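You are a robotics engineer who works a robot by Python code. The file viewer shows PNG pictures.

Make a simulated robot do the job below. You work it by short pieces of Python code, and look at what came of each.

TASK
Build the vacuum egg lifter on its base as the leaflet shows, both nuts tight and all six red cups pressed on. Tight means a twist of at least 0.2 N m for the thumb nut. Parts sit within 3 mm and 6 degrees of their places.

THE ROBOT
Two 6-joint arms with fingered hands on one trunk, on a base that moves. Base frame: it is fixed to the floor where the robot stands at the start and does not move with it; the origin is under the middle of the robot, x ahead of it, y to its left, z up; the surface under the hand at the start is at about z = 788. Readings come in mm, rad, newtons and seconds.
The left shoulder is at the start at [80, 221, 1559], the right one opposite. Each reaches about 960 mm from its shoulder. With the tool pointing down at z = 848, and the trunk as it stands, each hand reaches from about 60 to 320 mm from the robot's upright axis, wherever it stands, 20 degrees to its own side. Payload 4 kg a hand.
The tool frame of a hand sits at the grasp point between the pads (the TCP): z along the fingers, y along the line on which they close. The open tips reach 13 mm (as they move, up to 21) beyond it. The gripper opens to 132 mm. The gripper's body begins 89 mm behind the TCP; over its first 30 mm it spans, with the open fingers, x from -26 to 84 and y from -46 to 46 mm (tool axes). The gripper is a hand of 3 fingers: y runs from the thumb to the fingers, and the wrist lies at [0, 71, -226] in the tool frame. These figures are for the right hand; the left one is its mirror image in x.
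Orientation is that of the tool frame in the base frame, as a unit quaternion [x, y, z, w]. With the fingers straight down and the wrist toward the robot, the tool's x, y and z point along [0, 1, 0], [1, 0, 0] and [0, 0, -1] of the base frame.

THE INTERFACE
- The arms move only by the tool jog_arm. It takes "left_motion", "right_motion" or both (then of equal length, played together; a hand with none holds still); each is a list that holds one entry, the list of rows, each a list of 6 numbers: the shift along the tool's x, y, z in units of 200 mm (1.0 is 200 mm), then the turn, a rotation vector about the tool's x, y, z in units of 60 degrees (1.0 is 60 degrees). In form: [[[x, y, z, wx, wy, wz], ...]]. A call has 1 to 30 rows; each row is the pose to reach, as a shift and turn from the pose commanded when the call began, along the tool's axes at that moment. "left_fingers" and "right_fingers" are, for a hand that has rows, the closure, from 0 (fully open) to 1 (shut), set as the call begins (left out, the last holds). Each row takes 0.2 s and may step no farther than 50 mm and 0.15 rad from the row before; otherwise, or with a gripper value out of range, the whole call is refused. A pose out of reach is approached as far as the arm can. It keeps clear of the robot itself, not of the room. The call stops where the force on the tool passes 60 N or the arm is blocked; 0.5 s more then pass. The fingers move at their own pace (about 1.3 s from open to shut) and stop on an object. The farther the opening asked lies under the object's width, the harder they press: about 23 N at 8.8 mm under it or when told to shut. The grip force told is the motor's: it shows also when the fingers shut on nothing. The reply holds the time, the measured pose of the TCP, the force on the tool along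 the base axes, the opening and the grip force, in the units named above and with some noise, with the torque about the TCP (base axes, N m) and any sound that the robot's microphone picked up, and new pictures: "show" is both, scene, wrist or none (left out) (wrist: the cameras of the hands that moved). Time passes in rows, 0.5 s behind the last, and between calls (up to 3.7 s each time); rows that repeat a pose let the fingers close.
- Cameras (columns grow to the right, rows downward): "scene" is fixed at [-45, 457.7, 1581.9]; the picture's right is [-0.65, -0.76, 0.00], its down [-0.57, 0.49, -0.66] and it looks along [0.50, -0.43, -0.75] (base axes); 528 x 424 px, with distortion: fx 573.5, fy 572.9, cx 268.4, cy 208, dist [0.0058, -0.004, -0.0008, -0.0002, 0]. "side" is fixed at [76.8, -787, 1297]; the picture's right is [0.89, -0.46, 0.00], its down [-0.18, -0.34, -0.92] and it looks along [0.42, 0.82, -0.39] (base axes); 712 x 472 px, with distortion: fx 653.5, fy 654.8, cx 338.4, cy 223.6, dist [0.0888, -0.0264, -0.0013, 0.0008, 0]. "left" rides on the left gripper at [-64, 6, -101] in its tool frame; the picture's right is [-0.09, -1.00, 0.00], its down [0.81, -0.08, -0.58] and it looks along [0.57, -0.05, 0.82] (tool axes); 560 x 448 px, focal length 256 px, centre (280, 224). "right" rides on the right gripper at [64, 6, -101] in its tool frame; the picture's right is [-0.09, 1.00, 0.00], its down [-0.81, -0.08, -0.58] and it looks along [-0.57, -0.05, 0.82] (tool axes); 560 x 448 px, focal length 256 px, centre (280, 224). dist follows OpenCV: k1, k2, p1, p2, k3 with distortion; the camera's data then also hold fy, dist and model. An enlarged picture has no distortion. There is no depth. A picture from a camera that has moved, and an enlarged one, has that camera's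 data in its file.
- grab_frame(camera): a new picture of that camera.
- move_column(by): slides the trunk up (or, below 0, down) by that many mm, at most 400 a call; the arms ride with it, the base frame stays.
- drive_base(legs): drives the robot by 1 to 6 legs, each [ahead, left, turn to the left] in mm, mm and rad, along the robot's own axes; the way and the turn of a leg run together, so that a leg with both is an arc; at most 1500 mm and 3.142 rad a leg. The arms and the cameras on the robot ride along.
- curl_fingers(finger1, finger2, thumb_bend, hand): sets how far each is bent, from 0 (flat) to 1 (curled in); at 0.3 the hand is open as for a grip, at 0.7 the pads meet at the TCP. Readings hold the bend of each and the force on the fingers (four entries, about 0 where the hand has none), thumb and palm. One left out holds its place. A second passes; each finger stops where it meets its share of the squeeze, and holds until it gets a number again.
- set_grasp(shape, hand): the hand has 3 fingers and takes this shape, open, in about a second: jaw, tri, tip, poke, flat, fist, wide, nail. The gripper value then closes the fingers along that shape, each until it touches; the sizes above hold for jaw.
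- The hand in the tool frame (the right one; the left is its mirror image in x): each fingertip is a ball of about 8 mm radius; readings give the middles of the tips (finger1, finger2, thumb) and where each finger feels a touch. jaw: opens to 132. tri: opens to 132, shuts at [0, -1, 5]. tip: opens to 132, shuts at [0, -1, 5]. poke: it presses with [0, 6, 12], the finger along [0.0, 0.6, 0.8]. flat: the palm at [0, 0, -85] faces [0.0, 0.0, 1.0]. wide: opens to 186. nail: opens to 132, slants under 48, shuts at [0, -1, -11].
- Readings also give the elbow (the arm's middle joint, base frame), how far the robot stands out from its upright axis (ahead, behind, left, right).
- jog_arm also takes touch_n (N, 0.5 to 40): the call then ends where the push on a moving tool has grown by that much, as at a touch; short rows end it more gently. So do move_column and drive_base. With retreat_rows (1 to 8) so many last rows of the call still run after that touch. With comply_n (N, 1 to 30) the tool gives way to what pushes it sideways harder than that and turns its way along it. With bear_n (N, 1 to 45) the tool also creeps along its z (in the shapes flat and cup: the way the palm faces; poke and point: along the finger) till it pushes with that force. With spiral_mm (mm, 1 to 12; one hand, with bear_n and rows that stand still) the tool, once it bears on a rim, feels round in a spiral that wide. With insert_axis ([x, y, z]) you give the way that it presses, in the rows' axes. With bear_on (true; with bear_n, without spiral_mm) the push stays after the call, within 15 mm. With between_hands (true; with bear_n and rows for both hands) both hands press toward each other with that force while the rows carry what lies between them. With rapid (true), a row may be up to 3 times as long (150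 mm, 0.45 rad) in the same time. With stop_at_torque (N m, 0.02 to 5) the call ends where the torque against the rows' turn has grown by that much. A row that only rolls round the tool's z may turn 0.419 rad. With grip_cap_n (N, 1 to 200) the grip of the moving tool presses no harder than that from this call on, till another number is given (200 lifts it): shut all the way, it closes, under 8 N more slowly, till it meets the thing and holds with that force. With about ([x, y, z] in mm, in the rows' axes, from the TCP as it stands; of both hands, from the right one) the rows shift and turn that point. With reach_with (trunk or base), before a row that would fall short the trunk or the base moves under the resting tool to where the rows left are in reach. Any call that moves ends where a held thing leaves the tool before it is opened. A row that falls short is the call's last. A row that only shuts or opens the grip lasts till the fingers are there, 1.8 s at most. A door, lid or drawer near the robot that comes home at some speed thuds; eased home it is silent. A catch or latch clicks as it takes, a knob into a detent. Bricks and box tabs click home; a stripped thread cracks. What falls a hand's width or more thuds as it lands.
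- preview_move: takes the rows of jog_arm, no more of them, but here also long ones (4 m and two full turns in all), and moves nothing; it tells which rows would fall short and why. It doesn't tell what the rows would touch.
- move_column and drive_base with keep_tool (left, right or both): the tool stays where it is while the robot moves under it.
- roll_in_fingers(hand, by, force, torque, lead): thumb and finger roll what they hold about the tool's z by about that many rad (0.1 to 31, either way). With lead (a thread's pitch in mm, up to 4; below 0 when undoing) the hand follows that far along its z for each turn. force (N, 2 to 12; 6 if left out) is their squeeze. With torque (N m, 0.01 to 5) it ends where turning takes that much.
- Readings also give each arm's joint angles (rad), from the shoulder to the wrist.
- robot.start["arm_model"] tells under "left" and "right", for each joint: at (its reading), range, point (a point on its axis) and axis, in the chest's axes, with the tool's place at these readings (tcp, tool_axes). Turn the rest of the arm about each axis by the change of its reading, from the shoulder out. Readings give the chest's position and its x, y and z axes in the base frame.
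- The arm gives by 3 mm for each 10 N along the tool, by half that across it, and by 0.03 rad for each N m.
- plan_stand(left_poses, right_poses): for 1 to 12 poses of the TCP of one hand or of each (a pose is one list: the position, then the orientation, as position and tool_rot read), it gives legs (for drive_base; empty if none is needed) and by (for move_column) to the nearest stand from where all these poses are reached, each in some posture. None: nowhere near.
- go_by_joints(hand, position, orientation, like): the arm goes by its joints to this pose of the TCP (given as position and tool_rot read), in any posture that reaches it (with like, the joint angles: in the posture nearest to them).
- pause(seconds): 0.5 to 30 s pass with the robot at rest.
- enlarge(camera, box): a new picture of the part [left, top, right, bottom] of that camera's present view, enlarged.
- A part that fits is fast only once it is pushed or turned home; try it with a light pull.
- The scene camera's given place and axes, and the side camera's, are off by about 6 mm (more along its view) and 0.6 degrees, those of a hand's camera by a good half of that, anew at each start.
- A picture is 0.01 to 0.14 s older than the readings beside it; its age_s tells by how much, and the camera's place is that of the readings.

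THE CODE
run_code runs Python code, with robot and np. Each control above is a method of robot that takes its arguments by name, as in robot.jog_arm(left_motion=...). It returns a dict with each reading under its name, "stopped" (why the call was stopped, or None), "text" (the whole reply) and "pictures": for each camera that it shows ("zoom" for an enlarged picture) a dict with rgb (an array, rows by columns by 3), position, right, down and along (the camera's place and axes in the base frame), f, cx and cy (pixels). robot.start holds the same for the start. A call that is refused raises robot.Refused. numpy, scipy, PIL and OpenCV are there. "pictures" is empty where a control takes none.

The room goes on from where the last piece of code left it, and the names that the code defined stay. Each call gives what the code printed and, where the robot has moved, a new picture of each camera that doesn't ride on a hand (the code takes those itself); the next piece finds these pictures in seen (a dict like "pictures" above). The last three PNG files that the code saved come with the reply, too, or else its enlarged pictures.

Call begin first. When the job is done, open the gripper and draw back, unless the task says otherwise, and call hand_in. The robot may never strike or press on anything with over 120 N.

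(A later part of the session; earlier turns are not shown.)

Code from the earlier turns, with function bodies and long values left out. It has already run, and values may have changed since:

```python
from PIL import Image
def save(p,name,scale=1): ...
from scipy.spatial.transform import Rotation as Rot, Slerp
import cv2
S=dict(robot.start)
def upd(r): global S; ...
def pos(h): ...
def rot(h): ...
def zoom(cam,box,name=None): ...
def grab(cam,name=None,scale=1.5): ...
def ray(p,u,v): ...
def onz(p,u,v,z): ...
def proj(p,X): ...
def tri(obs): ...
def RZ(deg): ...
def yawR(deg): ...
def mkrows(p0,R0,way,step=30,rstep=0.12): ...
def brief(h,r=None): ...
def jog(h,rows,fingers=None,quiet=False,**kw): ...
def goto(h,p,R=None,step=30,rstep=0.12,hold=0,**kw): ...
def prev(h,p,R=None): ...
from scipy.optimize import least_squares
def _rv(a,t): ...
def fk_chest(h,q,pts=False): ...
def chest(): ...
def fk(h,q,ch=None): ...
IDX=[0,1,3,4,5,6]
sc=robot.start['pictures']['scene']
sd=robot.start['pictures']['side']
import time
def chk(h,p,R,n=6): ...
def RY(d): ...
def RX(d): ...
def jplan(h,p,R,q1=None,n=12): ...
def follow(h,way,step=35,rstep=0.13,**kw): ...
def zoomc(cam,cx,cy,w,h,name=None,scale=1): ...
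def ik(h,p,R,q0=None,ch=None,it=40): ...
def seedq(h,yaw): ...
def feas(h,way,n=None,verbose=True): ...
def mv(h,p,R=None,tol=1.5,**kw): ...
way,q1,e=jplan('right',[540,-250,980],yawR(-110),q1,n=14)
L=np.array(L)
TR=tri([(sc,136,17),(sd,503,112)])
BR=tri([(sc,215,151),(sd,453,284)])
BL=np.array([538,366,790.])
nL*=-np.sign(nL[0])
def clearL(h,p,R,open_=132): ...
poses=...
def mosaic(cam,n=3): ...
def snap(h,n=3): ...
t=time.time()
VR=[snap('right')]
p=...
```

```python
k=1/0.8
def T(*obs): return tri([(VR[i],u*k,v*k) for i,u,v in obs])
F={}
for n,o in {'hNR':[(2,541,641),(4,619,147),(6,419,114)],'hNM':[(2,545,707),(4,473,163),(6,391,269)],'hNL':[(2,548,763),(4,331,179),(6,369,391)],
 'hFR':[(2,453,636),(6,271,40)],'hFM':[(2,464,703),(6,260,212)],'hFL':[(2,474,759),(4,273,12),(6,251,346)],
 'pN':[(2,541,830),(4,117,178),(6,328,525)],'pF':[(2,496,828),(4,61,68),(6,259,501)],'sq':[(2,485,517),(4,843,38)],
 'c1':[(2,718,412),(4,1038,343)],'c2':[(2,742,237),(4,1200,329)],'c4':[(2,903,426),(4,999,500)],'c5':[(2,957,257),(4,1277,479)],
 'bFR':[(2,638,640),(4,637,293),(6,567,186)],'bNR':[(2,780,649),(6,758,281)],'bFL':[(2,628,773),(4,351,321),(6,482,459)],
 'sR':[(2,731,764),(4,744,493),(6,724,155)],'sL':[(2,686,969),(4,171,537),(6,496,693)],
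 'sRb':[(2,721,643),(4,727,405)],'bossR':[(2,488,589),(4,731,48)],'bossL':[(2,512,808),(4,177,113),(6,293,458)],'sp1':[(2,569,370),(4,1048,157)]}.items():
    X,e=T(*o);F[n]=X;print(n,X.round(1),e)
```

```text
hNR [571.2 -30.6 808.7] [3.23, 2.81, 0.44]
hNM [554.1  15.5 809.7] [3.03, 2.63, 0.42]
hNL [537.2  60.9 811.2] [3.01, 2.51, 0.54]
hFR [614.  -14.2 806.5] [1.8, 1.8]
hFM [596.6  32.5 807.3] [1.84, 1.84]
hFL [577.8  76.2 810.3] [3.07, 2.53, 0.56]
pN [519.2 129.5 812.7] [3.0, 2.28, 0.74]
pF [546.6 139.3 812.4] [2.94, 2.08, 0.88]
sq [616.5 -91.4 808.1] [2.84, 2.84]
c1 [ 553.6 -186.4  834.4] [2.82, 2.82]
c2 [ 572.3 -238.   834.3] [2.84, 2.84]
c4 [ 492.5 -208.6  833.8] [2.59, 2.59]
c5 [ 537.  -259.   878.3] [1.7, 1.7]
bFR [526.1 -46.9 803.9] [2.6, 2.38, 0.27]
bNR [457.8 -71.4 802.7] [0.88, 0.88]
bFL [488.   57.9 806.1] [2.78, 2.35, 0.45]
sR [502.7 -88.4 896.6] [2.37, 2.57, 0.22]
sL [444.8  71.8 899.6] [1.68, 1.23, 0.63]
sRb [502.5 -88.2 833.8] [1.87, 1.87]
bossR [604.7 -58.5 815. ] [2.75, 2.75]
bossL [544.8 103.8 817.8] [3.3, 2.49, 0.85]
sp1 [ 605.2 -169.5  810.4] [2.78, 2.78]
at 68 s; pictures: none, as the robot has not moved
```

```python
CAL={'left':np.zeros(6),'right':np.zeros(6),'side':np.zeros(6),'scene':np.zeros(6)}
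def cc(p,cal=None,cam=None):
    cal=CAL[cam or p['cam']] if cal is None else cal
    M=np.array([p['right'],p['down'],p['along']]).T
    M=Rot.from_matrix(M).as_matrix()
    q=dict(p);q['position']=np.array(p['position'])+M@cal[:3];M=M@cv2.Rodrigues(np.array(cal[3:6])/1000)[0]
    q['right'],q['down'],q['along']=M.T;return q
def darkblob(p,X,rad,search=9,dbg=False,thr=0.55):
    uv=proj(p,X);d=np.linalg.norm(X-p['position']);s=p['f']/((X-p['position'])@p['along'])
    if s<0: return None
    R=int((search+rad)*s);u0,v0=int(uv[0])-R,int(uv[1])-R;H,W=p['rgb'].shape[:2]
    if not(0<uv[0]<W and 0<uv[1]<H): return None
    u1,v1=min(W,u0+2*R),min(H,v0+2*R);u0=max(u0,0);v0=max(v0,0)
    g=cv2.GaussianBlur(p['rgb'][v0:v1,u0:u1].max(2).astype(np.float32),(0,0),1)
    m=(g<thr*np.median(g)).astype(np.uint8)
    cs,_=cv2.findContours(m,cv2.RETR_EXTERNAL,cv2.CHAIN_APPROX_NONE);best=None
    for c in cs:
        c=cv2.convexHull(c);a=cv2.contourArea(c)
        ex=np.pi*(rad*s)**2*abs((p['position']-X)[2])/d*d/((X-p['position'])@p['along'])
        if not .55*ex<a<1.5*ex: continue
        if c[:,0,0].min()==0 or c[:,0,1].min()==0 or c[:,0,0].max()>=m.shape[1]-1 or c[:,0,1].max()>=m.shape[0]-1: continue
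        M=cv2.moments(c);q=np.array([M['m10']/M['m00']+u0+.5,M['m01']/M['m00']+v0+.5])
        if best is None or np.linalg.norm(q-uv)<np.linalg.norm(best[0]-uv): best=(q,a/ex)
    return best
F['c5']=F['c4']+F['c2']-F['c1'];F['c3']=2*F['c2']-F['c1'];F['c6']=2*F['c5']-F['c4']
names=['hNR','hNM','hNL','hFR','hFM','hFL','pN','pF','c1','c2','c3','c4','c5','c6']
OBS=[]
for i,p in enumerate(VR):
    s=''
    for n in names:
        b=darkblob(p,F[n],3.2 if n[0]!='c' else 2.7,search=8)
        if b: OBS.append((i,n,b[0]));s+=f' {n}:{b[1]:.2f}'
    print(i,s)
def BA(V,OBS,F,cal0,pose_sig=None,fixF=False):
    ns=sorted({o[1] for o in OBS});ix={n:i for i,n in enumerate(ns)};nv=len(V)
    def f(x):
        Xs=x[6:6+3*len(ns)].reshape(-1,3);ps=[cc(p,x[:6]) for p in V];ex=[x[:3]/5*.15,x[3:6]/8*.15]
        if pose_sig:
            dv=x[6+3*len(ns):].reshape(-1,6);ps=[cc(p,d) for p,d in zip(ps,dv)];ex+=[(dv/pose_sig*.15).ravel()]
        if fixF: ex+=[(Xs-np.array([F[n] for n in ns])).ravel()*fixF]
        r=[(proj(ps[i],Xs[ix[n]])-uv)/ps[i]['f']*((Xs[ix[n]]-ps[i]['position'])@ps[i]['along']) for i,n,uv in OBS]
        return np.concatenate([np.ravel(r)]+ex)
    x0=np.r_[cal0,np.ravel([F[n] for n in ns]),np.zeros(6*nv if pose_sig else 0)]
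    s=least_squares(f,x0,loss='soft_l1',f_scale=.3)
    r=s.fun[:2*len(OBS)].reshape(-1,2)
    return s.x[:6],dict(zip(ns,s.x[6:6+3*len(ns)].reshape(-1,3))),r,s.x[6+3*len(ns):].reshape(-1,6)
cal,F2,res,_=BA(VR,OBS,F,np.zeros(6))
print(cal,np.median(np.linalg.norm(res,axis=1)))
for i in range(len(VR)): print(i,np.linalg.norm(res[[o[0]==i for o in OBS]],axis=1).round(2))
for n in F2: print(n,F2[n].round(1))
```

```text
0  hNR:1.23 hNM:1.17 hNL:0.99 hFR:1.25 hFM:1.07 hFL:0.97 pN:0.75 c1:0.65 c2:0.80 c3:0.89 c4:0.82 c5:0.78 c6:0.88
1  hNR:1.20 hFR:1.19 c1:0.71 c2:0.79 c3:0.90 c4:0.76 c5:0.82 c6:0.87
2  hNR:1.15 hNM:0.84 hNL:0.89 hFR:1.17 hFM:0.97 hFL:0.88 pN:0.95 c1:0.68 c2:0.88 c4:0.87 c5:0.91 c6:1.00
3  hNR:1.24 hNM:1.29 hNL:1.16 hFR:1.28 hFM:1.15 hFL:1.09 c1:0.89 c2:0.94 c4:0.89 c5:0.92 c6:0.96
4  hNR:1.43 hNM:1.40 hNL:1.32 pN:1.15 pF:1.07 c1:0.92 c2:0.88 c4:0.91 c6:0.81
5  hNR:1.47 hNM:1.41 hNL:1.30 hFM:1.38 hFL:1.32 pN:1.24 pF:1.24
6  hNR:1.42 hNM:1.40 hNL:1.29 hFR:1.42 hFM:1.32 hFL:1.27 pN:1.19 pF:1.15
7  hNR:1.37 hNM:1.39 hNL:1.16 hFR:1.22 hFM:1.07 c1:0.94 c2:0.97 c4:0.95 c5:0.93 c6:0.98
[ 3.87   1.992 -2.317 12.105 -1.792 -3.992] 0.6180609980108868
0 [0.29 0.09 0.08 0.35 0.11 0.2  0.18 0.69 0.84 0.67 0.67 0.74 0.91]
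1 [1.41 1.47 0.99 0.91 0.67 0.9  0.92 0.73]
2 [0.08 0.19 0.03 0.04 0.22 0.23 0.21 0.17 0.25 0.19 0.44 0.39]
3 [0.67 0.63 0.59 0.62 0.44 0.37 0.97 0.88 1.21 1.05 1.16]
4 [0.28 0.28 0.25 0.36 0.32 0.22 0.32 0.22 0.3 ]
5 [0.86 0.81 0.69 0.65 0.61 0.77 0.82]
6 [0.88 0.87 0.96 0.93 0.98 0.86 0.81 0.03]
7 [0.75 1.2  1.33 0.54 0.78 0.23 0.12 0.04 0.18 0.27]
c1 [ 554.1 -189.8  835.4]
c2 [ 573.1 -241.1  835.4]
c3 [ 591.9 -292.6  837. ]
c4 [ 493.2 -212.1  835.2]
c5 [ 512.2 -263.6  835.1]
c6 [ 531.  -315.   835.1]
hFL [578.1  76.7 807.9]
hFM [595.4  29.4 808.3]
hFR [612.7 -17.7 808.8]
hNL [536.7  61.  808.1]
hNM [554.   14.  808.3]
hNR [571.4 -33.  808.5]
pF [545.8 144.4 805.4]
pN [517.7 132.2 807.7]
at 68 s; pictures: none, as the robot has not moved
```

```python
OBS=[o for o in OBS if not(o[0]==0 and o[1]=='xx')]
cal,F2,res,dv=BA(VR,OBS,F,cal,pose_sig=np.array([.7,.7,.7,2,2,2]))
print(cal,np.median(np.linalg.norm(res,axis=1)));print(dv.round(2))
for n in F2: print(n,F2[n].round(1))
cp,cR=VR[0]['tp'],VR[0]['tR']
for i,p in enumerate(VR):
    if i:
        tp,ty,_=poses[i-1];m=VR[i-1]
        cp=cp+cR.apply(m['tR'].inv().apply(np.array(tp)-m['tp']));cR=cR*m['tR'].inv()*yawR(ty)
    a=cc(p,cal);b=cc(a,dv[i]);Ma=np.array([a['right'],a['down'],a['along']]).T;Mb=np.array([b['right'],b['down'],b['along']]).T
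    true=b['position']+Mb@Ma.T@(p['tp']-a['position'])
    print(i,'read-cmd',(p['tp']-cp).round(2),'true-read',(true-p['tp']).round(2),'true-cmd',(true-cp).round(2),'rot read-cmd',((p['tR']*cR.inv()).as_rotvec()*1000).round(1))
```

```text
Traceback (most recent call last):
  File "code18", line 3, in <module>
    cal,F2,res,dv=BA(VR,OBS,F,cal,pose_sig=np.array([.7,.7,.7,2,2,2]))
                  ~~^^^^^^^^^^^^^^^^^^^^^^^^^^^^^^^^^^^^^^^^^^^^^^^^^^
  File "code17", line 44, in BA
    x0=np.r_[cal0,np.ravel([F[n] for n in ns]),np.zeros(6*nv if pose_sig else 0)]
                                                                ^^^^^^^^
ValueError: The truth value of an array with more than one element is ambiguous. Use a.any() or a.all()
at 68 s; pictures: none, as the robot has not moved
```

```python
def BA(V,OBS,F,cal0,pose_sig=None,fixF=0,w=.12):
    ns=sorted({o[1] for o in OBS});ix={n:i for i,n in enumerate(ns)};nv=len(V);PS=pose_sig is not None
    I=np.array([o[0] for o in OBS]);N=np.array([ix[o[1]] for o in OBS])
    XY=np.array([[(o[2][0]-V[o[0]]['cx'])/V[o[0]]['f'],(o[2][1]-V[o[0]]['cy'])/V[o[0]]['f']] for o in OBS])
    M0=Rot.from_matrix(np.array([np.array([p['right'],p['down'],p['along']]).T for p in V]));P0=np.array([p['position'] for p in V]);TP=np.array([p['tp'] for p in V])
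    F0=np.array([F[n] for n in ns])
    def f(x):
        Xs=x[6:6+3*len(ns)].reshape(-1,3);ex=[x[:3]/4*w,x[3:6]/7*w]
        P=P0+M0.apply(x[:3]);M=M0*Rot.from_rotvec(x[3:6]/1000)
        if PS:
            dv=x[6+3*len(ns):].reshape(-1,6);dR=Rot.from_rotvec(dv[:,3:]/1000);P=TP+dv[:,:3]+dR.apply(P-TP);M=dR*M;ex+=[(dv/pose_sig*w).ravel()]
        if fixF: ex+=[(Xs-F0).ravel()*fixF]
        d=M[I].inv().apply(Xs[N]-P[I]);r=d[:,:2]-XY*d[:,2:]
        return np.concatenate([r.ravel()]+ex)
    x0=np.r_[cal0,F0.ravel(),np.zeros(6*nv if PS else 0)]
    s=least_squares(f,x0,loss='soft_l1',f_scale=.3)
    r=s.fun[:2*len(OBS)].reshape(-1,2)
    try: print('cal sd',(np.sqrt(np.diag(np.linalg.inv(s.jac.T@s.jac)))[:6]*w).round(2))
    except Exception: pass
    return s.x[:6],dict(zip(ns,s.x[6:6+3*len(ns)].reshape(-1,3))),r,s.x[6+3*len(ns):].reshape(-1,6)
cal,F2,res,dv=BA(VR,OBS,F,cal,pose_sig=np.array([.7,.7,.7,2,2,2]))
print(cal,np.median(np.linalg.norm(res,axis=1)));print(dv.round(2))
for n in F2: print(n,F2[n].round(1))
cp,cR=VR[0]['tp'],VR[0]['tR']
for i,p in enumerate(VR):
    if i:
        tp,ty,_=poses[i-1];m=VR[i-1]
        cp=cp+cR.apply(m['tR'].inv().apply(np.array(tp)-m['tp']));cR=cR*m['tR'].inv()*yawR(ty)
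    true=p['tp']+dv[i,:3]
    print(i,'read-cmd',(p['tp']-cp).round(2),'true-read',(true-p['tp']).round(2),'true-cmd',(true-cp).round(2),'rot read-cmd',((p['tR']*cR.inv()).as_rotvec()*1000).round(1))
```

```text
cal sd [0.83 2.39 3.3  2.07 2.45 2.62]
[ 2.353  0.235  0.187 11.309  2.702 -0.544] 0.061972882085524435
[[ 0.08  0.66  0.06  1.52  0.81  0.65]
 [ 0.52 -0.31 -0.34 -0.58 -0.99 -1.47]
 [-0.14 -0.15  0.19 -0.61  0.65  0.93]
 [-0.5  -0.34  0.97  1.17  0.65 -0.91]
 [ 0.17  0.29 -0.28  0.87 -0.08  1.32]
 [-0.34 -0.42 -0.33 -1.23  0.84  0.11]
 [ 0.38  0.62  0.18 -0.11 -0.36  0.29]
 [-0.18 -0.29 -0.34 -0.56 -1.42 -0.81]]
c1 [ 554.  -189.5  832.4]
c2 [ 573.  -240.9  832.8]
c3 [ 592.  -292.2  833.6]
c4 [ 493.  -211.8  832.5]
c5 [ 512.1 -263.2  832.9]
c6 [ 531.  -314.7  832.9]
hFL [577.7  76.3 805. ]
hFM [595.1  29.3 805.1]
hFR [612.5 -17.5 805.3]
hNL [536.5  61.  805. ]
hNM [553.9  14.2 805.1]
hNR [571.3 -32.7 805.1]
pF [545.8 142.3 804.6]
pN [517.7 131.7 804.8]
0 read-cmd [0. 0. 0.] true-read [0.08 0.66 0.06] true-cmd [0.08 0.66 0.06] rot read-cmd [0. 0. 0.]
1 read-cmd [ 1.6  1.3 -1.7] true-read [ 0.52 -0.31 -0.34] true-cmd [ 2.12  0.99 -2.04] rot read-cmd [ 0.   0.  -4.9]
2 read-cmd [ 0.39  1.41 -0.9 ] true-read [-0.14 -0.15  0.19] true-cmd [ 0.25  1.25 -0.71] rot read-cmd [-2.7 -0.7 -0.5]
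3 read-cmd [-0.39 -0.04 -0.2 ] true-read [-0.5  -0.34  0.97] true-cmd [-0.89 -0.38  0.77] rot read-cmd [-4.4  1.6 -3.1]
4 read-cmd [-0.37 -1.39 -0.63] true-read [ 0.17  0.29 -0.28] true-cmd [-0.2  -1.1  -0.91] rot read-cmd [-5.3 -4.7  1.8]
5 read-cmd [-1.15 -2.07 -0.8 ] true-read [-0.34 -0.42 -0.33] true-cmd [-1.49 -2.49 -1.13] rot read-cmd [ 1.  -3.8  3.2]
6 read-cmd [-0.12 -3.34 -1.56] true-read [0.38 0.62 0.18] true-cmd [ 0.27 -2.72 -1.38] rot read-cmd [-4.2 -6.2  0.9]
7 read-cmd [-1.6  -1.98 -2.51] true-read [-0.18 -0.29 -0.34] true-cmd [-1.78 -2.27 -2.85] rot read-cmd [-0.1 -0.2  2.9]
at 68 s; pictures: none, as the robot has not moved
```

```python
CAL['right']=cal.copy();F.update(F2)
upd(robot.set_grasp(shape='tip',hand='right'))
jog('right',[[0]*6]*8,fingers=0.93);print(S['right_fingertips'])
u,v=proj(sd,pos('right'))
a=zoomc('side',u,v-15,100,100)
b=zoomc('right',290,180,180,150)
Image.fromarray(np.hstack([cv2.resize(a['rgb'],(700,700),interpolation=cv2.INTER_CUBIC),cv2.resize(b['rgb'],(840,700),interpolation=cv2.INTER_CUBIC)])).save('a.png');print(a['f'],a['rgb'].shape)
zoomc('side',240,250,120,80,'b.png',2)
zoomc('side',530,345,150,100,'c.png',2)
```

```text
right p [ 518.3 -148.6  918.2] e [ -0.3   0.2 -89.9] F [0.3, 1.0, 0.1] T [-0.02, 0.0, 0.01] w 9.4 g 0.1 stop None t 73.4
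[[11.6, 13.2, 5.6], [-12.4, 13.6, 4.8], [0.4, -14.0, 4.1]]
3108.7 (475, 712, 3)
at 73 s; pictures: scene, side, a.png, b.png, c.png
```

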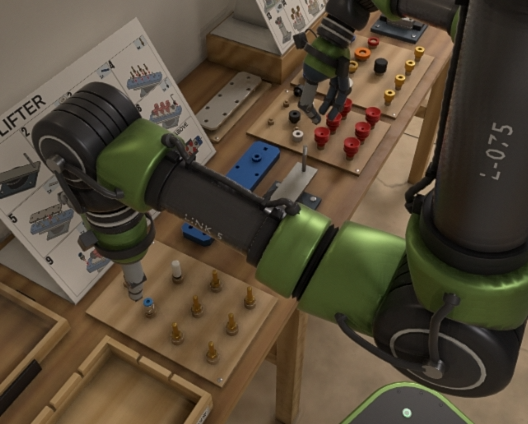

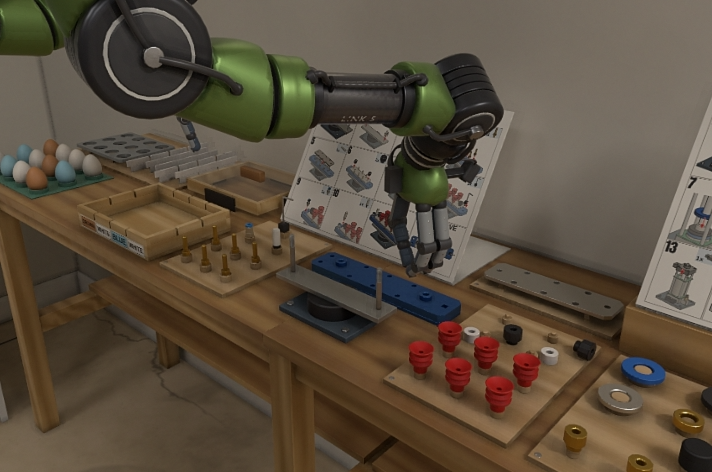

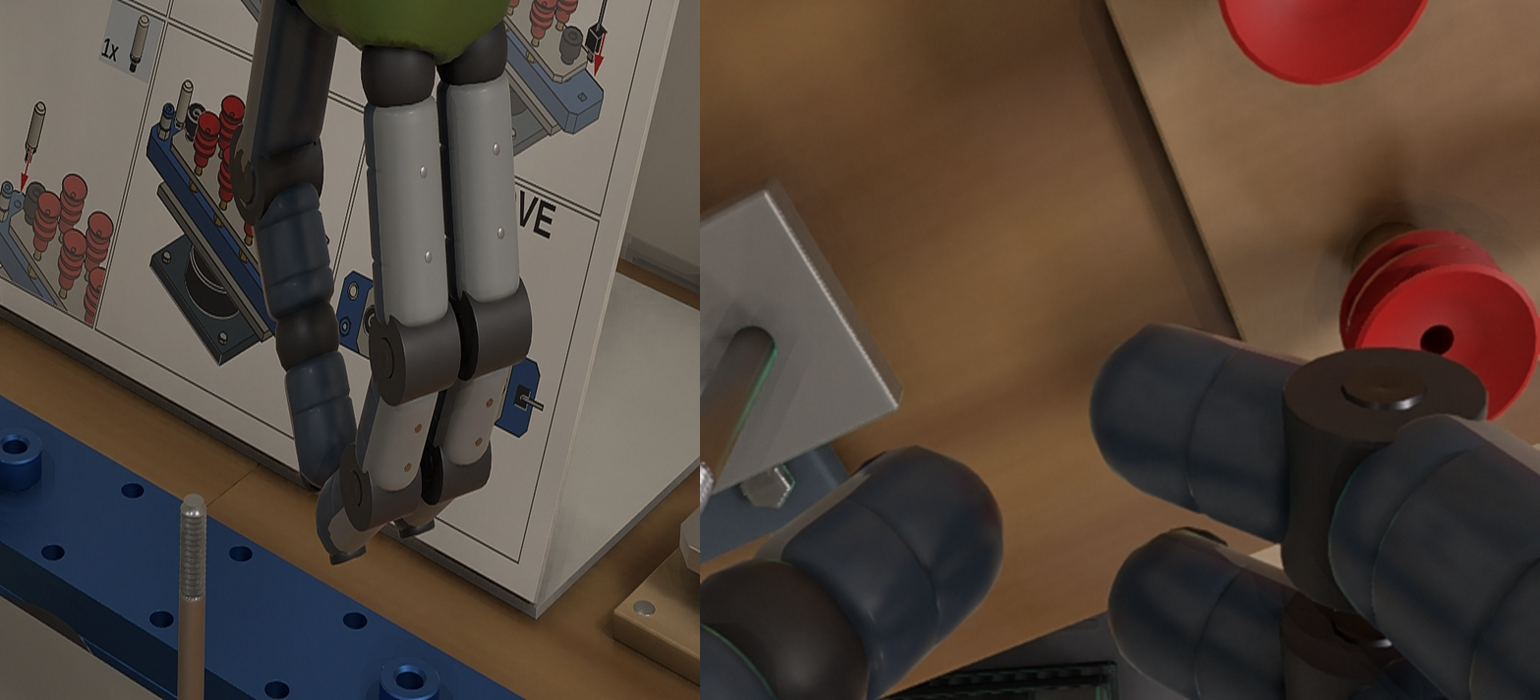

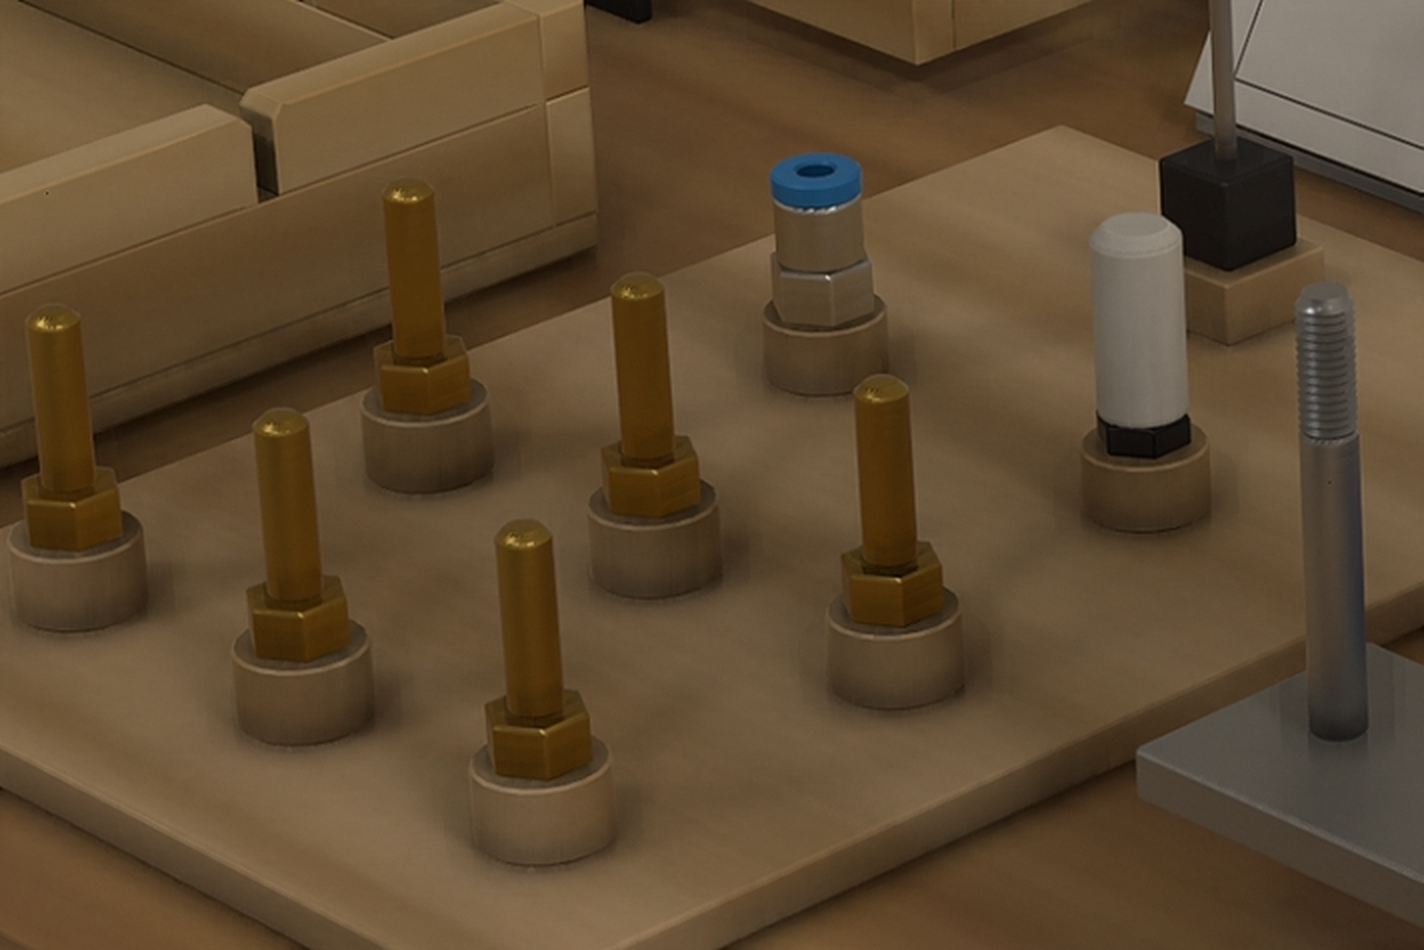

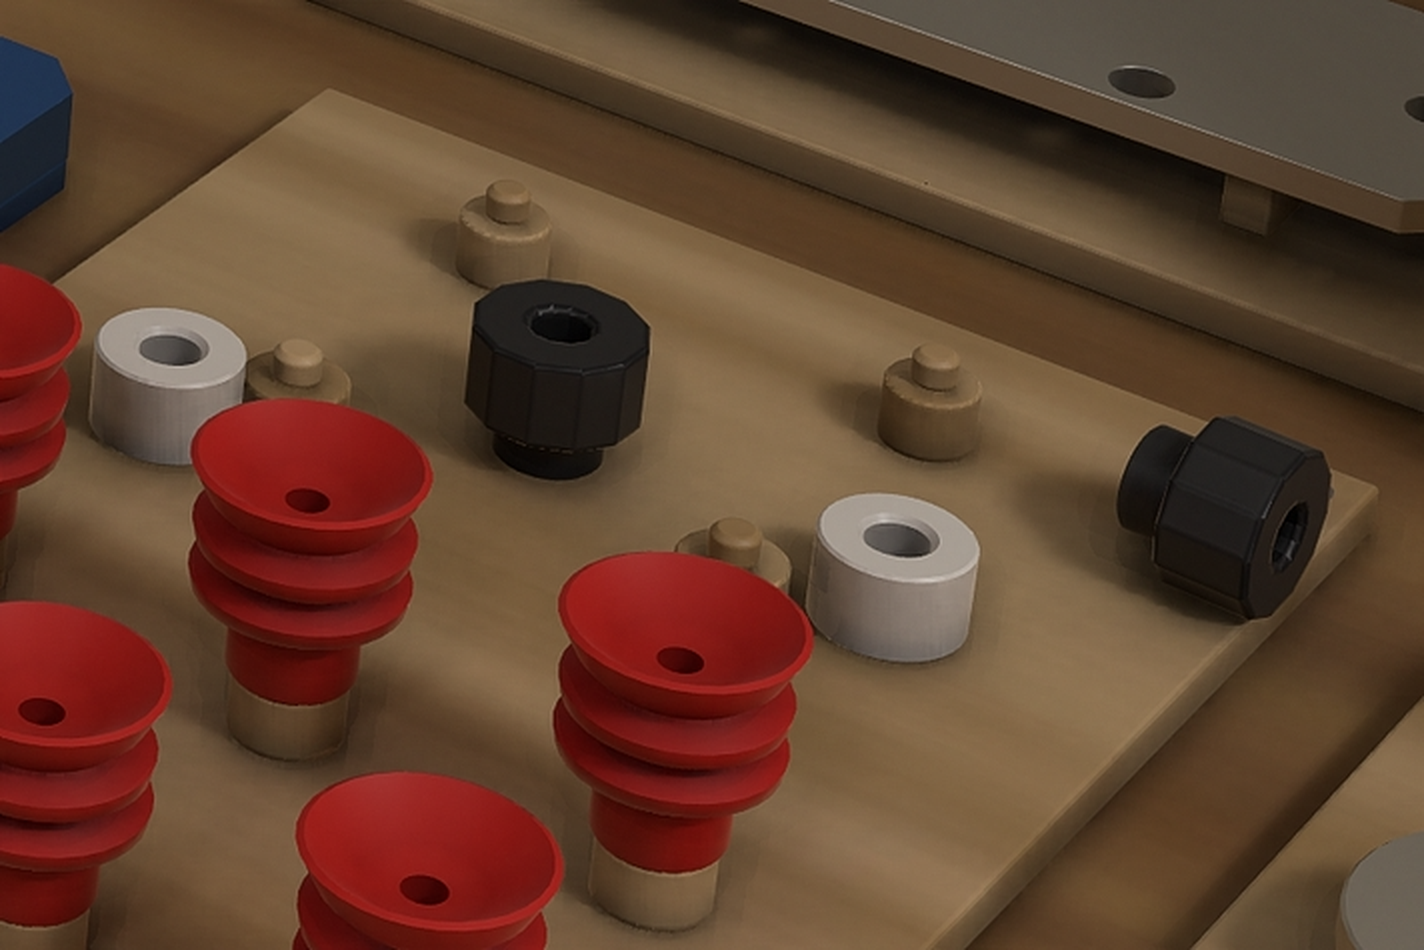

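```python
jog('right',[[0]*6]*6,fingers=0.0,quiet=True)
def tiltR(yaw,ty=0,tx=0): return yawR(yaw)*RY(ty)*RX(tx)
poses2=[([540,-150,940],tiltR(-90,30)),([520,-60,950],tiltR(-130,30)),([560,-40,930],tiltR(-70,25,-20)),([600,-150,930],tiltR(-110,0,25)),([640,-220,950],tiltR(-140,20,10)),([620,-260,930],tiltR(-150,0,15)),([660,-130,960],tiltR(-150,20,20))]
q=None
for p,R in poses2:
    q,e=ik('right',p,R,q);print(p,clearL('right',p,R),round(e,1),q[IDX].round(2),(np.array(p)+R.apply([0,-84,13])).round(),(np.array(p)+R.apply([20,84,13])).round(),(np.array(p)+R.apply([100,0,-100])).round())
print(feas('right',poses2))
```

```text
[540, -150, 940] 194 0.0 [-0.   -0.07  1.54  0.8  -1.11  1.14] [546. -66. 929.] [ 564. -234.  939.] [ 577. -150. 1077.]
[520, -60, 950] 150 0.0 [-0.53 -0.05  1.55 -0.23 -0.68  2.72] [579.   0. 939.] [ 484. -140.  949.] [ 548.  -84. 1087.]
[560, -40, 930] 141 0.0 [-0.39  0.11  1.36  0.38 -1.06  1.41] [551.  36. 893.] [ 599. -115.  953.] [ 596.   10. 1057.]
[600, -150, 930] 140 0.0 [ 0.17  0.33  0.93  1.19 -1.28  1.37] [628. -73. 954.] [ 595. -223.  883.] [ 680. -224. 1021.]
[640, -220, 950] 104 0.0 [ 0.03  0.16  1.31  0.58 -0.68  1.95] [ 705. -165.  952.] [ 596. -293.  931.] [ 665. -277. 1077.]
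[620, -260, 930] 125 0.0 [ 0.23  0.2   1.2   0.88 -0.82  1.96] [ 693. -218.  939.] [ 563. -316.  896.] [ 648. -360. 1027.]
[660, -130, 960] 68 0.0 [-0.18  0.16  1.27  0.37 -0.38  2.33] [729. -83. 976.] [ 612. -196.  928.] [ 661. -201. 1083.]
(0.04697290860954462, array([-0.176,  0.164,  0.   ,  1.271,  0.369, -0.383,  2.328]))
at 76 s; pictures: scene, side
```

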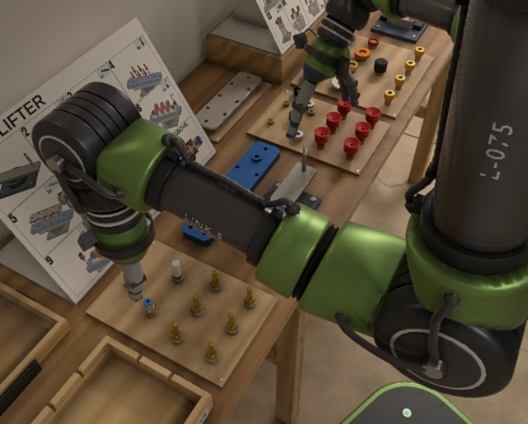

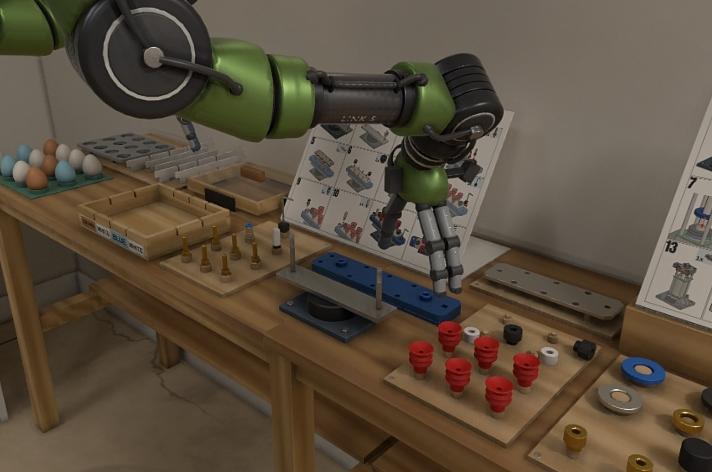

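```python
mv('right',pos('right')+[0,0,30],quiet=True)
for p,R in poses2:
    mv('right',p,R,quiet=True);VR.append(snap('right'));brief('right')
for p in VR: p['cam']='right'
OBS=[]
for i,p in enumerate(VR):
    s=''
    for n in names:
        b=darkblob(cc(p),F[n],3.6 if n[0]!='c' else 2.6,search=4)
        if b and b[1]>.75 and np.linalg.norm(b[0]-proj(cc(p),F[n]))<12: OBS.append((i,n,b[0]));s+=f' {n}:{b[1]:.2f}'
    print(i,s)
cal,F2,res,dv=BA(VR,OBS,F,CAL['right'],pose_sig=np.array([.5,.5,.5,1.5,1.5,1.5]))
print(cal,np.median(np.linalg.norm(res,axis=1)),np.linalg.norm(res,axis=1).max());print(dv.round(2))
for n in F2: print(n,F2[n].round(1))
save(VR[-3],'a.png',.8);save(VR[-1],'b.png',.8)
```

```text
right p [ 541.9 -149.5  937.7] e [ 30.1  -0.3 -89.8] F [-0.7, 0.2, 0.6] T [0.04, 0.0, -0.02] w 132.1 g 0.0 stop None t 79.0
right p [519.  -60.6 952.5] e [  30.     0.  -129.9] F [0.3, 0.0, 0.7] T [0.0, 0.0, 0.02] w 132.1 g 0.0 stop None t 81.5
right p [560.2 -38.5 929. ] e [ 26.3 -18.1 -79.1] F [-0.1, 0.2, -0.7] T [0.02, 0.01, -0.04] w 132.1 g 0.1 stop None t 84.3
right p [ 600.8 -151.7  931.5] e [   0.3   25.3 -109.8] F [-0.8, 0.0, 0.7] T [0.04, 0.01, 0.01] w 132.1 g 0.0 stop None t 87.5
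right p [ 640.8 -221.2  949. ] e [  20.     9.3 -136.6] F [-1.0, -0.2, 0.5] T [0.0, -0.01, 0.01] w 132.1 g 0.1 stop None t 89.9
right p [ 619.2 -260.3  929.4] e [  -0.1   14.8 -149.9] F [1.0, 0.6, -0.7] T [0.01, 0.03, 0.03] w 132.1 g 0.1 stop None t 92.0
right p [ 659.3 -129.8  959.6] e [  21.1   19.  -143.2] F [-0.2, -0.8, -0.3] T [0.0, -0.03, -0.01] w 132.1 g 0.0 stop None t 94.3
0  hNR:0.98 hNM:0.94 hNL:0.79 hFR:0.99 hFM:0.85 hFL:0.78 c2:0.88 c3:1.02 c4:0.86 c5:0.85 c6:0.97
1  hNR:0.94 hFR:0.95 c2:0.85 c3:0.97 c4:0.79 c5:0.88 c6:0.94
2  hNR:0.90 hNM:0.77 hFR:0.88 hFM:0.76 pN:0.78 c2:0.94 c4:0.91 c5:0.95 c6:1.08
3  hNR:0.99 hNM:1.03 hNL:0.94 hFR:1.02 hFM:0.92 hFL:0.88 c1:0.97 c2:1.03 c4:0.96 c5:1.00 c6:1.05
4  hNR:1.18 hNM:1.17 hNL:1.10 pN:0.95 pF:0.90 c1:1.05 c2:1.01 c4:1.01 c6:0.93
5  hNR:1.21 hNM:1.17 hNL:1.08 hFM:1.13 hFL:1.08 pN:1.03 pF:1.04
6  hNR:1.16 hNM:1.15 hNL:1.05 hFR:1.14 hFM:1.06 hFL:1.01 pN:0.81 pF:0.93
7  hNR:1.12 hNM:1.14 hNL:0.96 hFR:1.00 hFM:0.85 c1:1.03 c2:1.09 c4:1.04 c5:1.04 c6:1.09
8 
9 
10  hNR:1.17 hNM:1.17 hFR:1.13 hFM:1.11 hFL:1.08 pN:0.79 c1:0.89 c4:0.90
11  hNL:0.82
12  hFR:0.89 c1:0.77 c2:0.93 c3:0.98 c4:0.87
13  hNM:0.89
14  hNR:1.05 hNL:0.92 hFR:0.96 hFM:0.85 pN:0.84 pF:0.76
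cal sd [0.52 0.66 0.65 1.33 1.53 1.45]
[ 2.444 -4.139  6.185  9.961  0.708  1.648] 0.058725866187826346 0.22017427202534307
[[-0.18  0.27  0.1   0.95  0.86  0.92]
 [ 0.42 -0.75 -0.45 -1.06 -1.23 -0.99]
 [-0.46 -0.55 -0.02 -0.99  1.18  0.89]
 [-0.43 -0.4   0.83  0.46  0.61 -0.57]
 [ 0.37  0.59 -0.49  0.89 -0.39  1.45]
 [-0.09 -0.14 -0.65 -1.61  0.12  0.45]
 [ 0.41  0.89 -0.07  0.21 -0.27  0.19]
 [-0.14 -0.25 -0.47 -0.67 -1.05 -0.76]
 [ 0.   -0.    0.    0.   -0.    0.  ]
 [ 0.   -0.   -0.    0.   -0.   -0.  ]
 [-0.73 -0.63  0.64  0.7   1.77  0.74]
 [ 0.39  0.1  -0.06 -0.   -0.49 -0.78]
 [ 0.25  1.16  0.11  0.74 -0.18 -1.55]
 [-0.06  0.23  0.39  1.27  0.29  0.02]
 [ 0.19 -0.23  0.21 -0.03 -0.2   0.28]]
c1 [ 553.6 -189.4  824.4]
c2 [ 572.5 -241.1  824.7]
c3 [ 591.4 -292.6  825.5]
c4 [ 492.4 -211.7  824.4]
c5 [ 511.4 -263.3  824.7]
c6 [ 530.2 -315.   824.7]
hFL [578.1  76.7 797.2]
hFM [595.4  29.6 797.3]
hFR [612.7 -17.3 797.3]
hNL [536.9  61.5 797.3]
hNM [554.1  14.6 797.3]
hNR [571.4 -32.4 797.3]
pF [546.4 142.5 797.3]
pN [518.3 131.8 797.6]
at 94 s; pictures: scene, side, a.png, b.png
```

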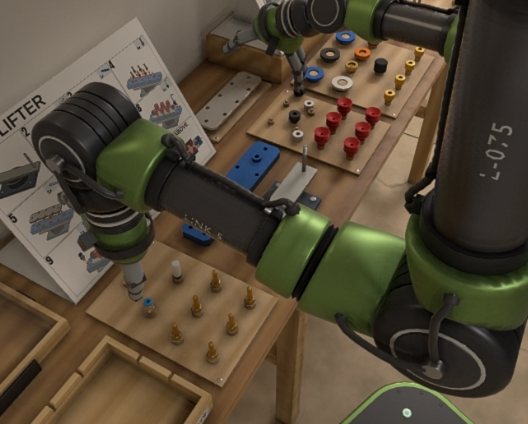

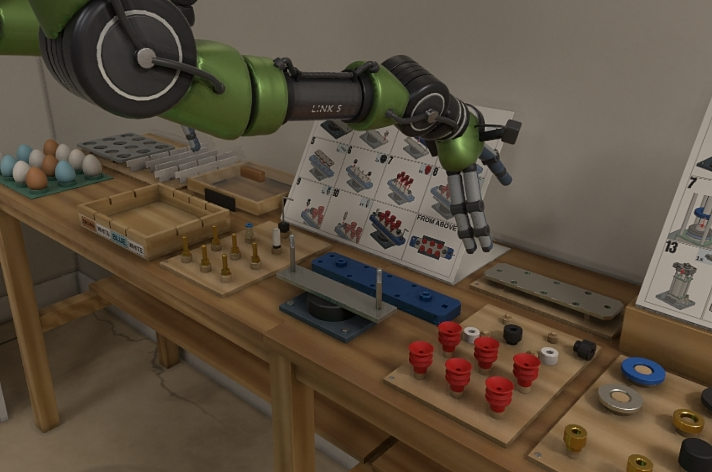

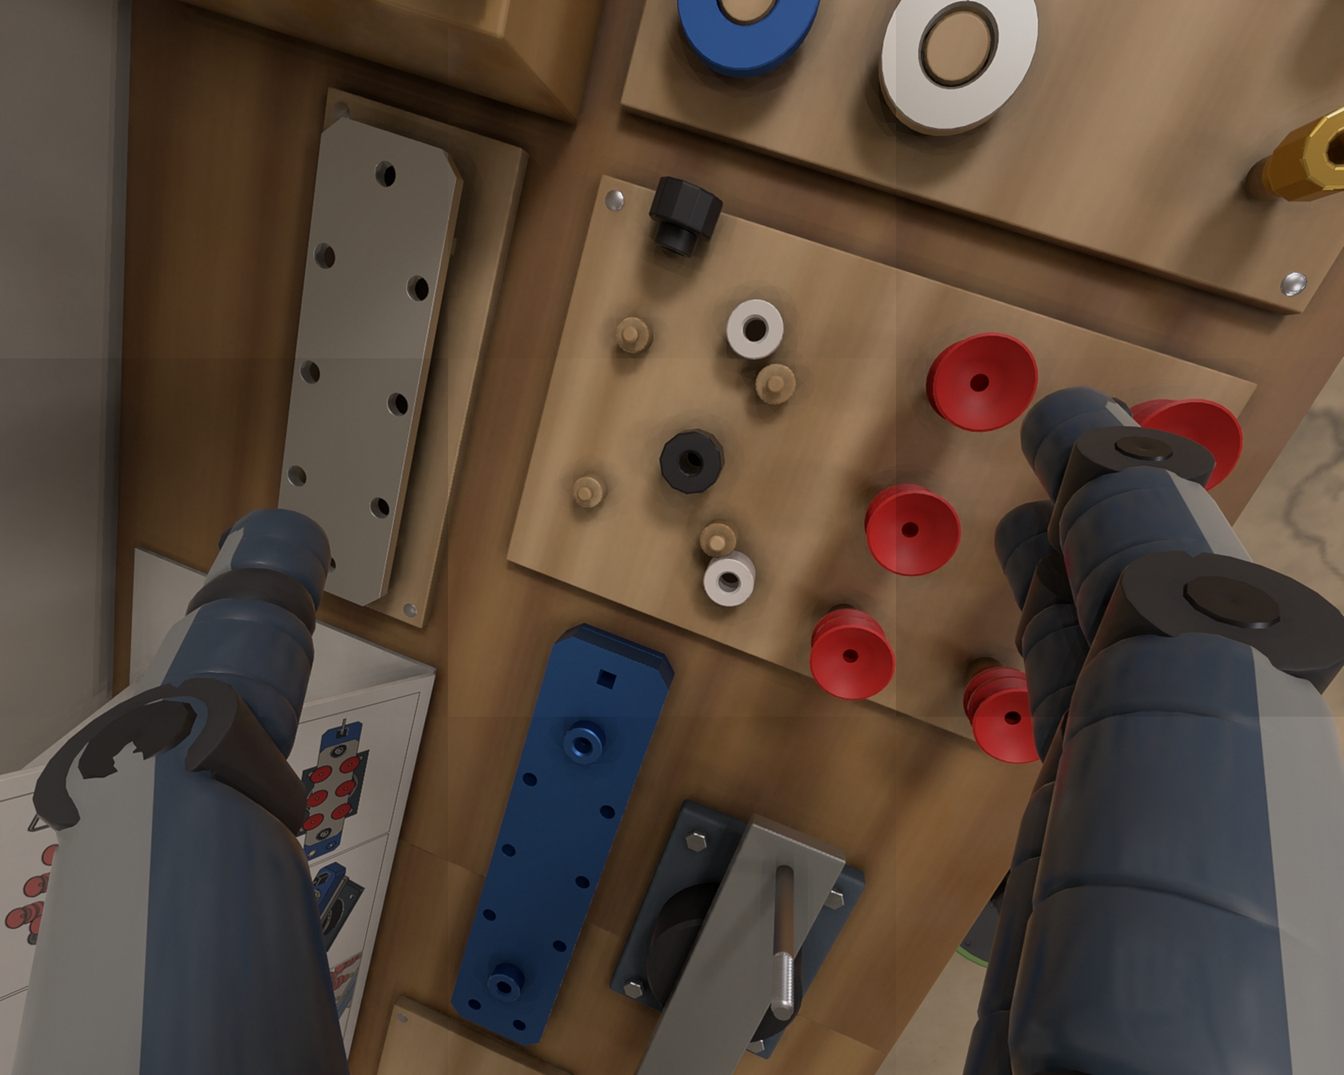

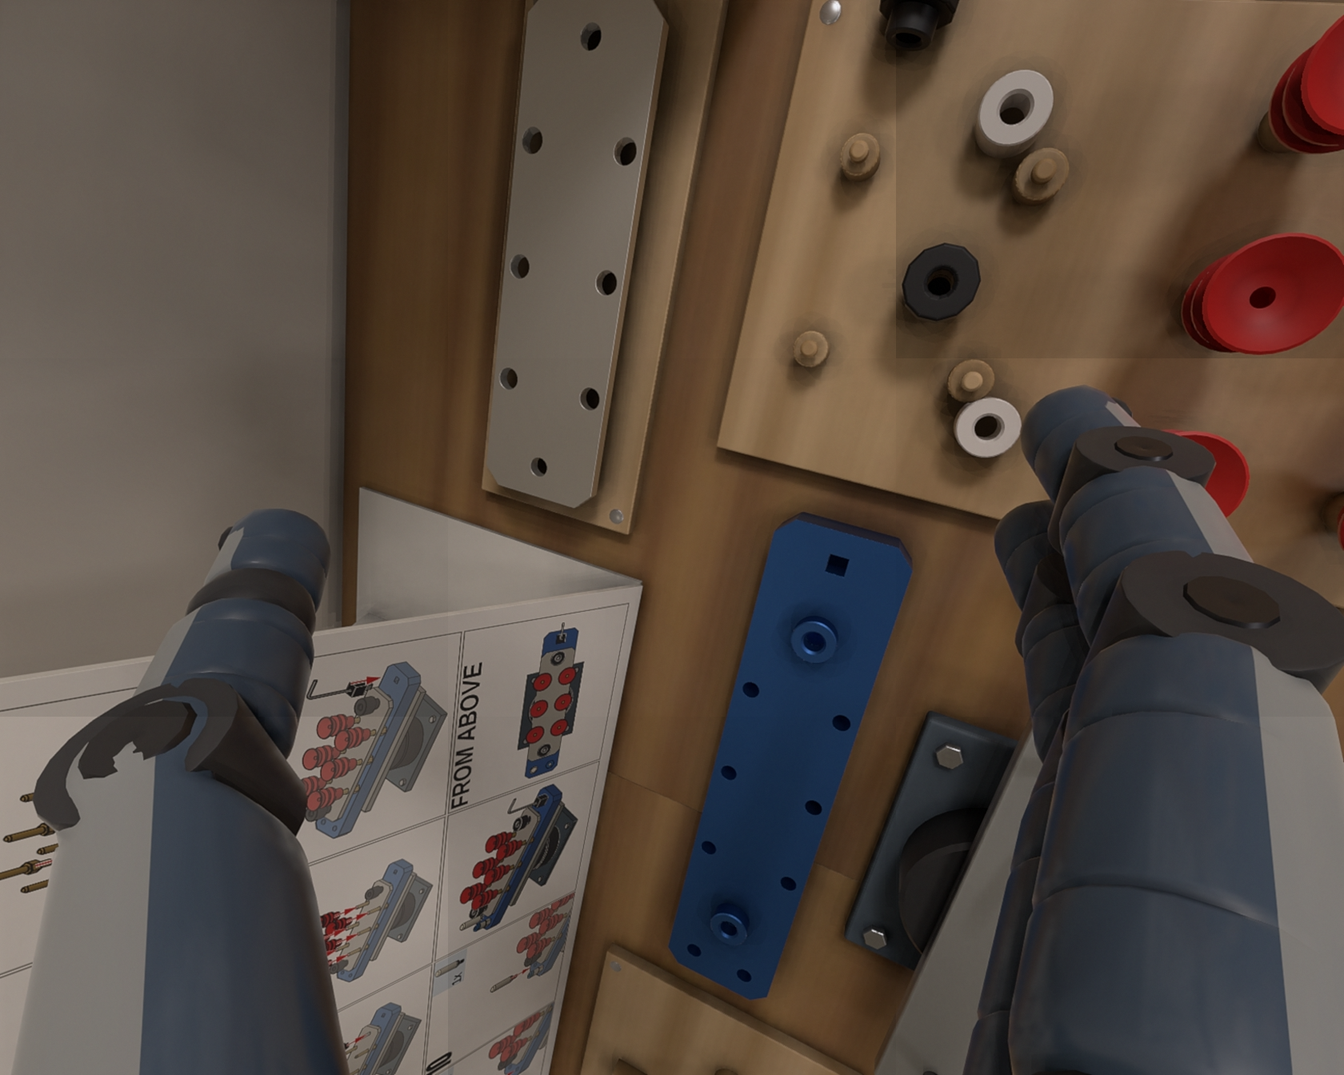

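```python
CAL['right']=cal.copy();F.update(F2)
OBS=[]
for i,p in enumerate(VR):
    s=''
    for n in names:
        b=darkblob(cc(p),F[n],3.6 if n[0]!='c' else 2.6,search=4)
        if b and b[1]>.8 and np.linalg.norm(b[0]-proj(cc(p),F[n]))<12: OBS.append((i,n,b[0]));s+=f' {n}'
    print(i,s)
cal,F2,res,dv=BA(VR,OBS,F,CAL['right'],pose_sig=np.array([.5,.5,.5,1.5,1.5,1.5]))
print(cal,np.median(np.linalg.norm(res,axis=1)),np.linalg.norm(res,axis=1).max());print(dv.std(0).round(2))
for n in F2: print(n,F2[n].round(1))
CAL['right']=cal.copy();F.update(F2)
def fixv(p,d):
    q=cc(p);dR=Rot.from_rotvec(d[3:]/1000);q['position']=p['tp']+d[:3]+dR.apply(q['position']-p['tp'])
    for k in('right','down','along'): q[k]=dR.apply(q[k])
    return q
WR=[fixv(p,d) for p,d in zip(VR,dv)]
from scipy.ndimage import map_coordinates
def projN(p,X):
    d=np.asarray(X,float)-p['position'];z=d@p['along']
    return np.stack([p['cx']+p['f']*(d@p['right'])/z,p['cy']+p['f']*(d@p['down'])/z],-1)
def ortho(p,c,half=20,res=0.1,ex=(0,-1,0),ey=(-1,0,0),grid=5,gain=1):
    n=int(2*half/res);a=(np.arange(n)+.5)*res-half;A,B=np.meshgrid(a,a)
    X=np.array(c,float)+A[...,None]*np.array(ex)+B[...,None]*np.array(ey);uv=(projN(p,X)-.5).astype(np.float32)
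    im=cv2.remap(p['rgb'],uv[...,0],uv[...,1],cv2.INTER_CUBIC)
    if gain!=1: im=(255*(im/255.)**(1/gain)).astype(np.uint8)
    if grid:
        for g in np.arange(-(half//grid)*grid,half,grid):
            for g2 in np.arange(-(half//grid)*grid,half,grid):
                cv2.drawMarker(im,(int((g+half)/res),int((g2+half)/res)),(255,255,0) if g==0 and g2==0 else (0,255,0),cv2.MARKER_CROSS,11 if g==0 and g2==0 else 3,1)
    return im
def tile(ims,name,cols=4):
    h=max(i.shape[0] for i in ims);w=max(i.shape[1] for i in ims);rows=(len(ims)+cols-1)//cols
    out=np.zeros((rows*(h+4),min(cols,len(ims))*(w+4),3),np.uint8)
    for k,i in enumerate(ims): out[k//cols*(h+4):k//cols*(h+4)+i.shape[0],k%cols*(w+4):k%cols*(w+4)+i.shape[1]]=i
    Image.fromarray(out).save(name)
k=1/0.8
def T(*obs): return tri([(WR[i],u*k,v*k) for i,u,v in obs])
for n,o in {'sR':[(2,731,764),(4,744,493),(6,724,155),(12,783,1012)],'sL':[(2,686,969),(4,171,537),(6,496,693)],
 'beamFR':[(2,676,602),(4,770,346),(6,667,38),(12,750,821)],'beamNR':[(2,773,610),(4,771,454),(6,803,118),(12,845,861)],'beamFL':[(2,648,862),(4,214,395),(6,472,591)],
 'bossR':[(2,488,589),(4,731,48),(12,583,746),(14,814,642)],'bossL':[(2,512,808),(4,177,113),(6,293,458),(12,504,988),(14,728,929)],
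 'sp1':[(2,569,370),(4,1048,157),(12,728,581),(14,987,428)],'sp2':[(12,755,328),(14,1016,107)],'nut1':[(2,463,229),(12,691,462),(14,940,282)],
 'peg1':[(2,539,328),(4,1104,115),(12,717,543),(14,972,382)],'peg2':[(2,529,84),(4,1328,92),(12,775,385),(14,1044,171)],'peg3':[(2,362,312),(12,585,495),(14,809,349)],'peg4':[(2,310,61),(12,630,334),(14,857,150)],
 'boardFL':[(2,319,419),(12,507,560),(14,717,446)],'plR':[(12,385,173),(14,591,36)],'plL':[(2,112,488),(14,539,466)],'plNL':[(2,130,403),(12,379,507),(14,590,398)],'plFR':[(12,324,255),(14,532,140)],
 'sq':[(2,485,517),(4,843,38),(12,606,678),(14,837,565)],'leafBR':[(12,435,670),(14,642,582)]}.items():
    X,e=T(*o);F[n]=X;print(n,X.round(1),e)
```

```text
0  hNR hNM hFR hFM c2 c3 c4 c5 c6
1  hNR hFR c2 c3 c5 c6
2  hNR hFR c2 c4 c5 c6
3  hNR hNM hNL hFR hFM hFL c1 c2 c4 c5 c6
4  hNR hNM hNL pN pF c1 c2 c4 c6
5  hNR hNM hNL hFM hFL pN pF
6  hNR hNM hNL hFR hFM hFL pN pF
7  hNR hNM hNL hFR hFM c1 c2 c4 c5 c6
8  hNR hNL hFR hFM hFL pN pF c1 c2 c3 c4
9  hNR hNM hNL hFR hFM hFL pN pF c1 c2 c4 c5
10  hNR hNM hFR hFM hFL c1 c4
11  hNR hNM hNL hFR c1 c2 c5
12  hNR hNM hNL hFR pN pF c2 c3 c4
13  hNM c3 c6
14  hNR hNM hNL hFR hFM hFL pN c2
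cal sd [0.44 0.48 0.55 1.16 1.25 1.29]
[ 2.16  -4.485  6.733  9.641  1.293 -0.258] 0.054989830813002655 0.22254934854109898
[0.51 0.57 0.42 1.03 0.63 0.87]
c1 [ 553.7 -189.2  823.5]
c2 [ 572.7 -241.   823.6]
c3 [ 591.7 -292.7  823.8]
c4 [ 492.4 -211.7  823.3]
c5 [ 511.4 -263.4  823.6]
c6 [ 530.4 -315.2  823.6]
hFL [577.8  77.1 796.6]
hFM [595.2  30.1 796.5]
hFR [612.6 -16.8 796.5]
hNL [536.5  62.  796.5]
hNM [553.9  15.  796.6]
hNR [571.2 -32.1 796.5]
pF [545.9 143.2 796.6]
pN [517.7 132.8 796.6]
sR [501.7 -90.7 885.5] [0.53, 0.51, 0.47, 0.31]
sL [440.9  74.7 885.1] [0.28, 0.32, 0.22]
beamFR [527.7 -98.9 817.8] [1.52, 0.92, 0.39, 1.79]
beamNR [ 487.  -113.9  818.9] [1.45, 0.72, 0.29, 1.04]
beamFL [455.5  97.8 820.7] [0.43, 0.58, 0.66]
bossR [605.2 -59.9 803.4] [0.22, 0.28, 0.33, 0.1]
bossL [544.1 106.1 803.3] [0.74, 0.06, 0.08, 0.53, 0.23]
sp1 [ 606.  -172.1  799.1] [0.16, 0.1, 0.26, 0.19]
sp2 [ 665.2 -260.   800.4] [0.04, 0.04]
nut1 [ 651.7 -204.3  807.1] [0.11, 0.22, 0.12]
peg1 [ 620.9 -182.5  799.8] [0.26, 0.09, 0.22, 0.12]
peg2 [ 645.1 -248.5  799.2] [0.31, 0.31, 0.12, 0.42]
peg3 [ 679.1 -161.2  800.1] [0.17, 0.27, 0.19]
peg4 [ 704.  -227.2  800.3] [0.2, 0.42, 0.41]
boardFL [ 692.6 -103.6  786.6] [0.5, 0.51, 0.16]
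plR [ 819.8 -214.7  804.9] [0.03, 0.03]
plL [758.4 -49.8 805.9] [0.11, 0.11]
plNL [751.6 -92.4 804.4] [0.14, 0.26, 0.12]
plFR [ 827.8 -171.2  804.5] [0.01, 0.01]
sq [617.6 -93.1 796.2] [0.25, 0.1, 0.37, 0.07]
leafBR [689.3 -19.2 780.8] [0.13, 0.13]
at 94 s; pictures: none, as the robot has not moved
```

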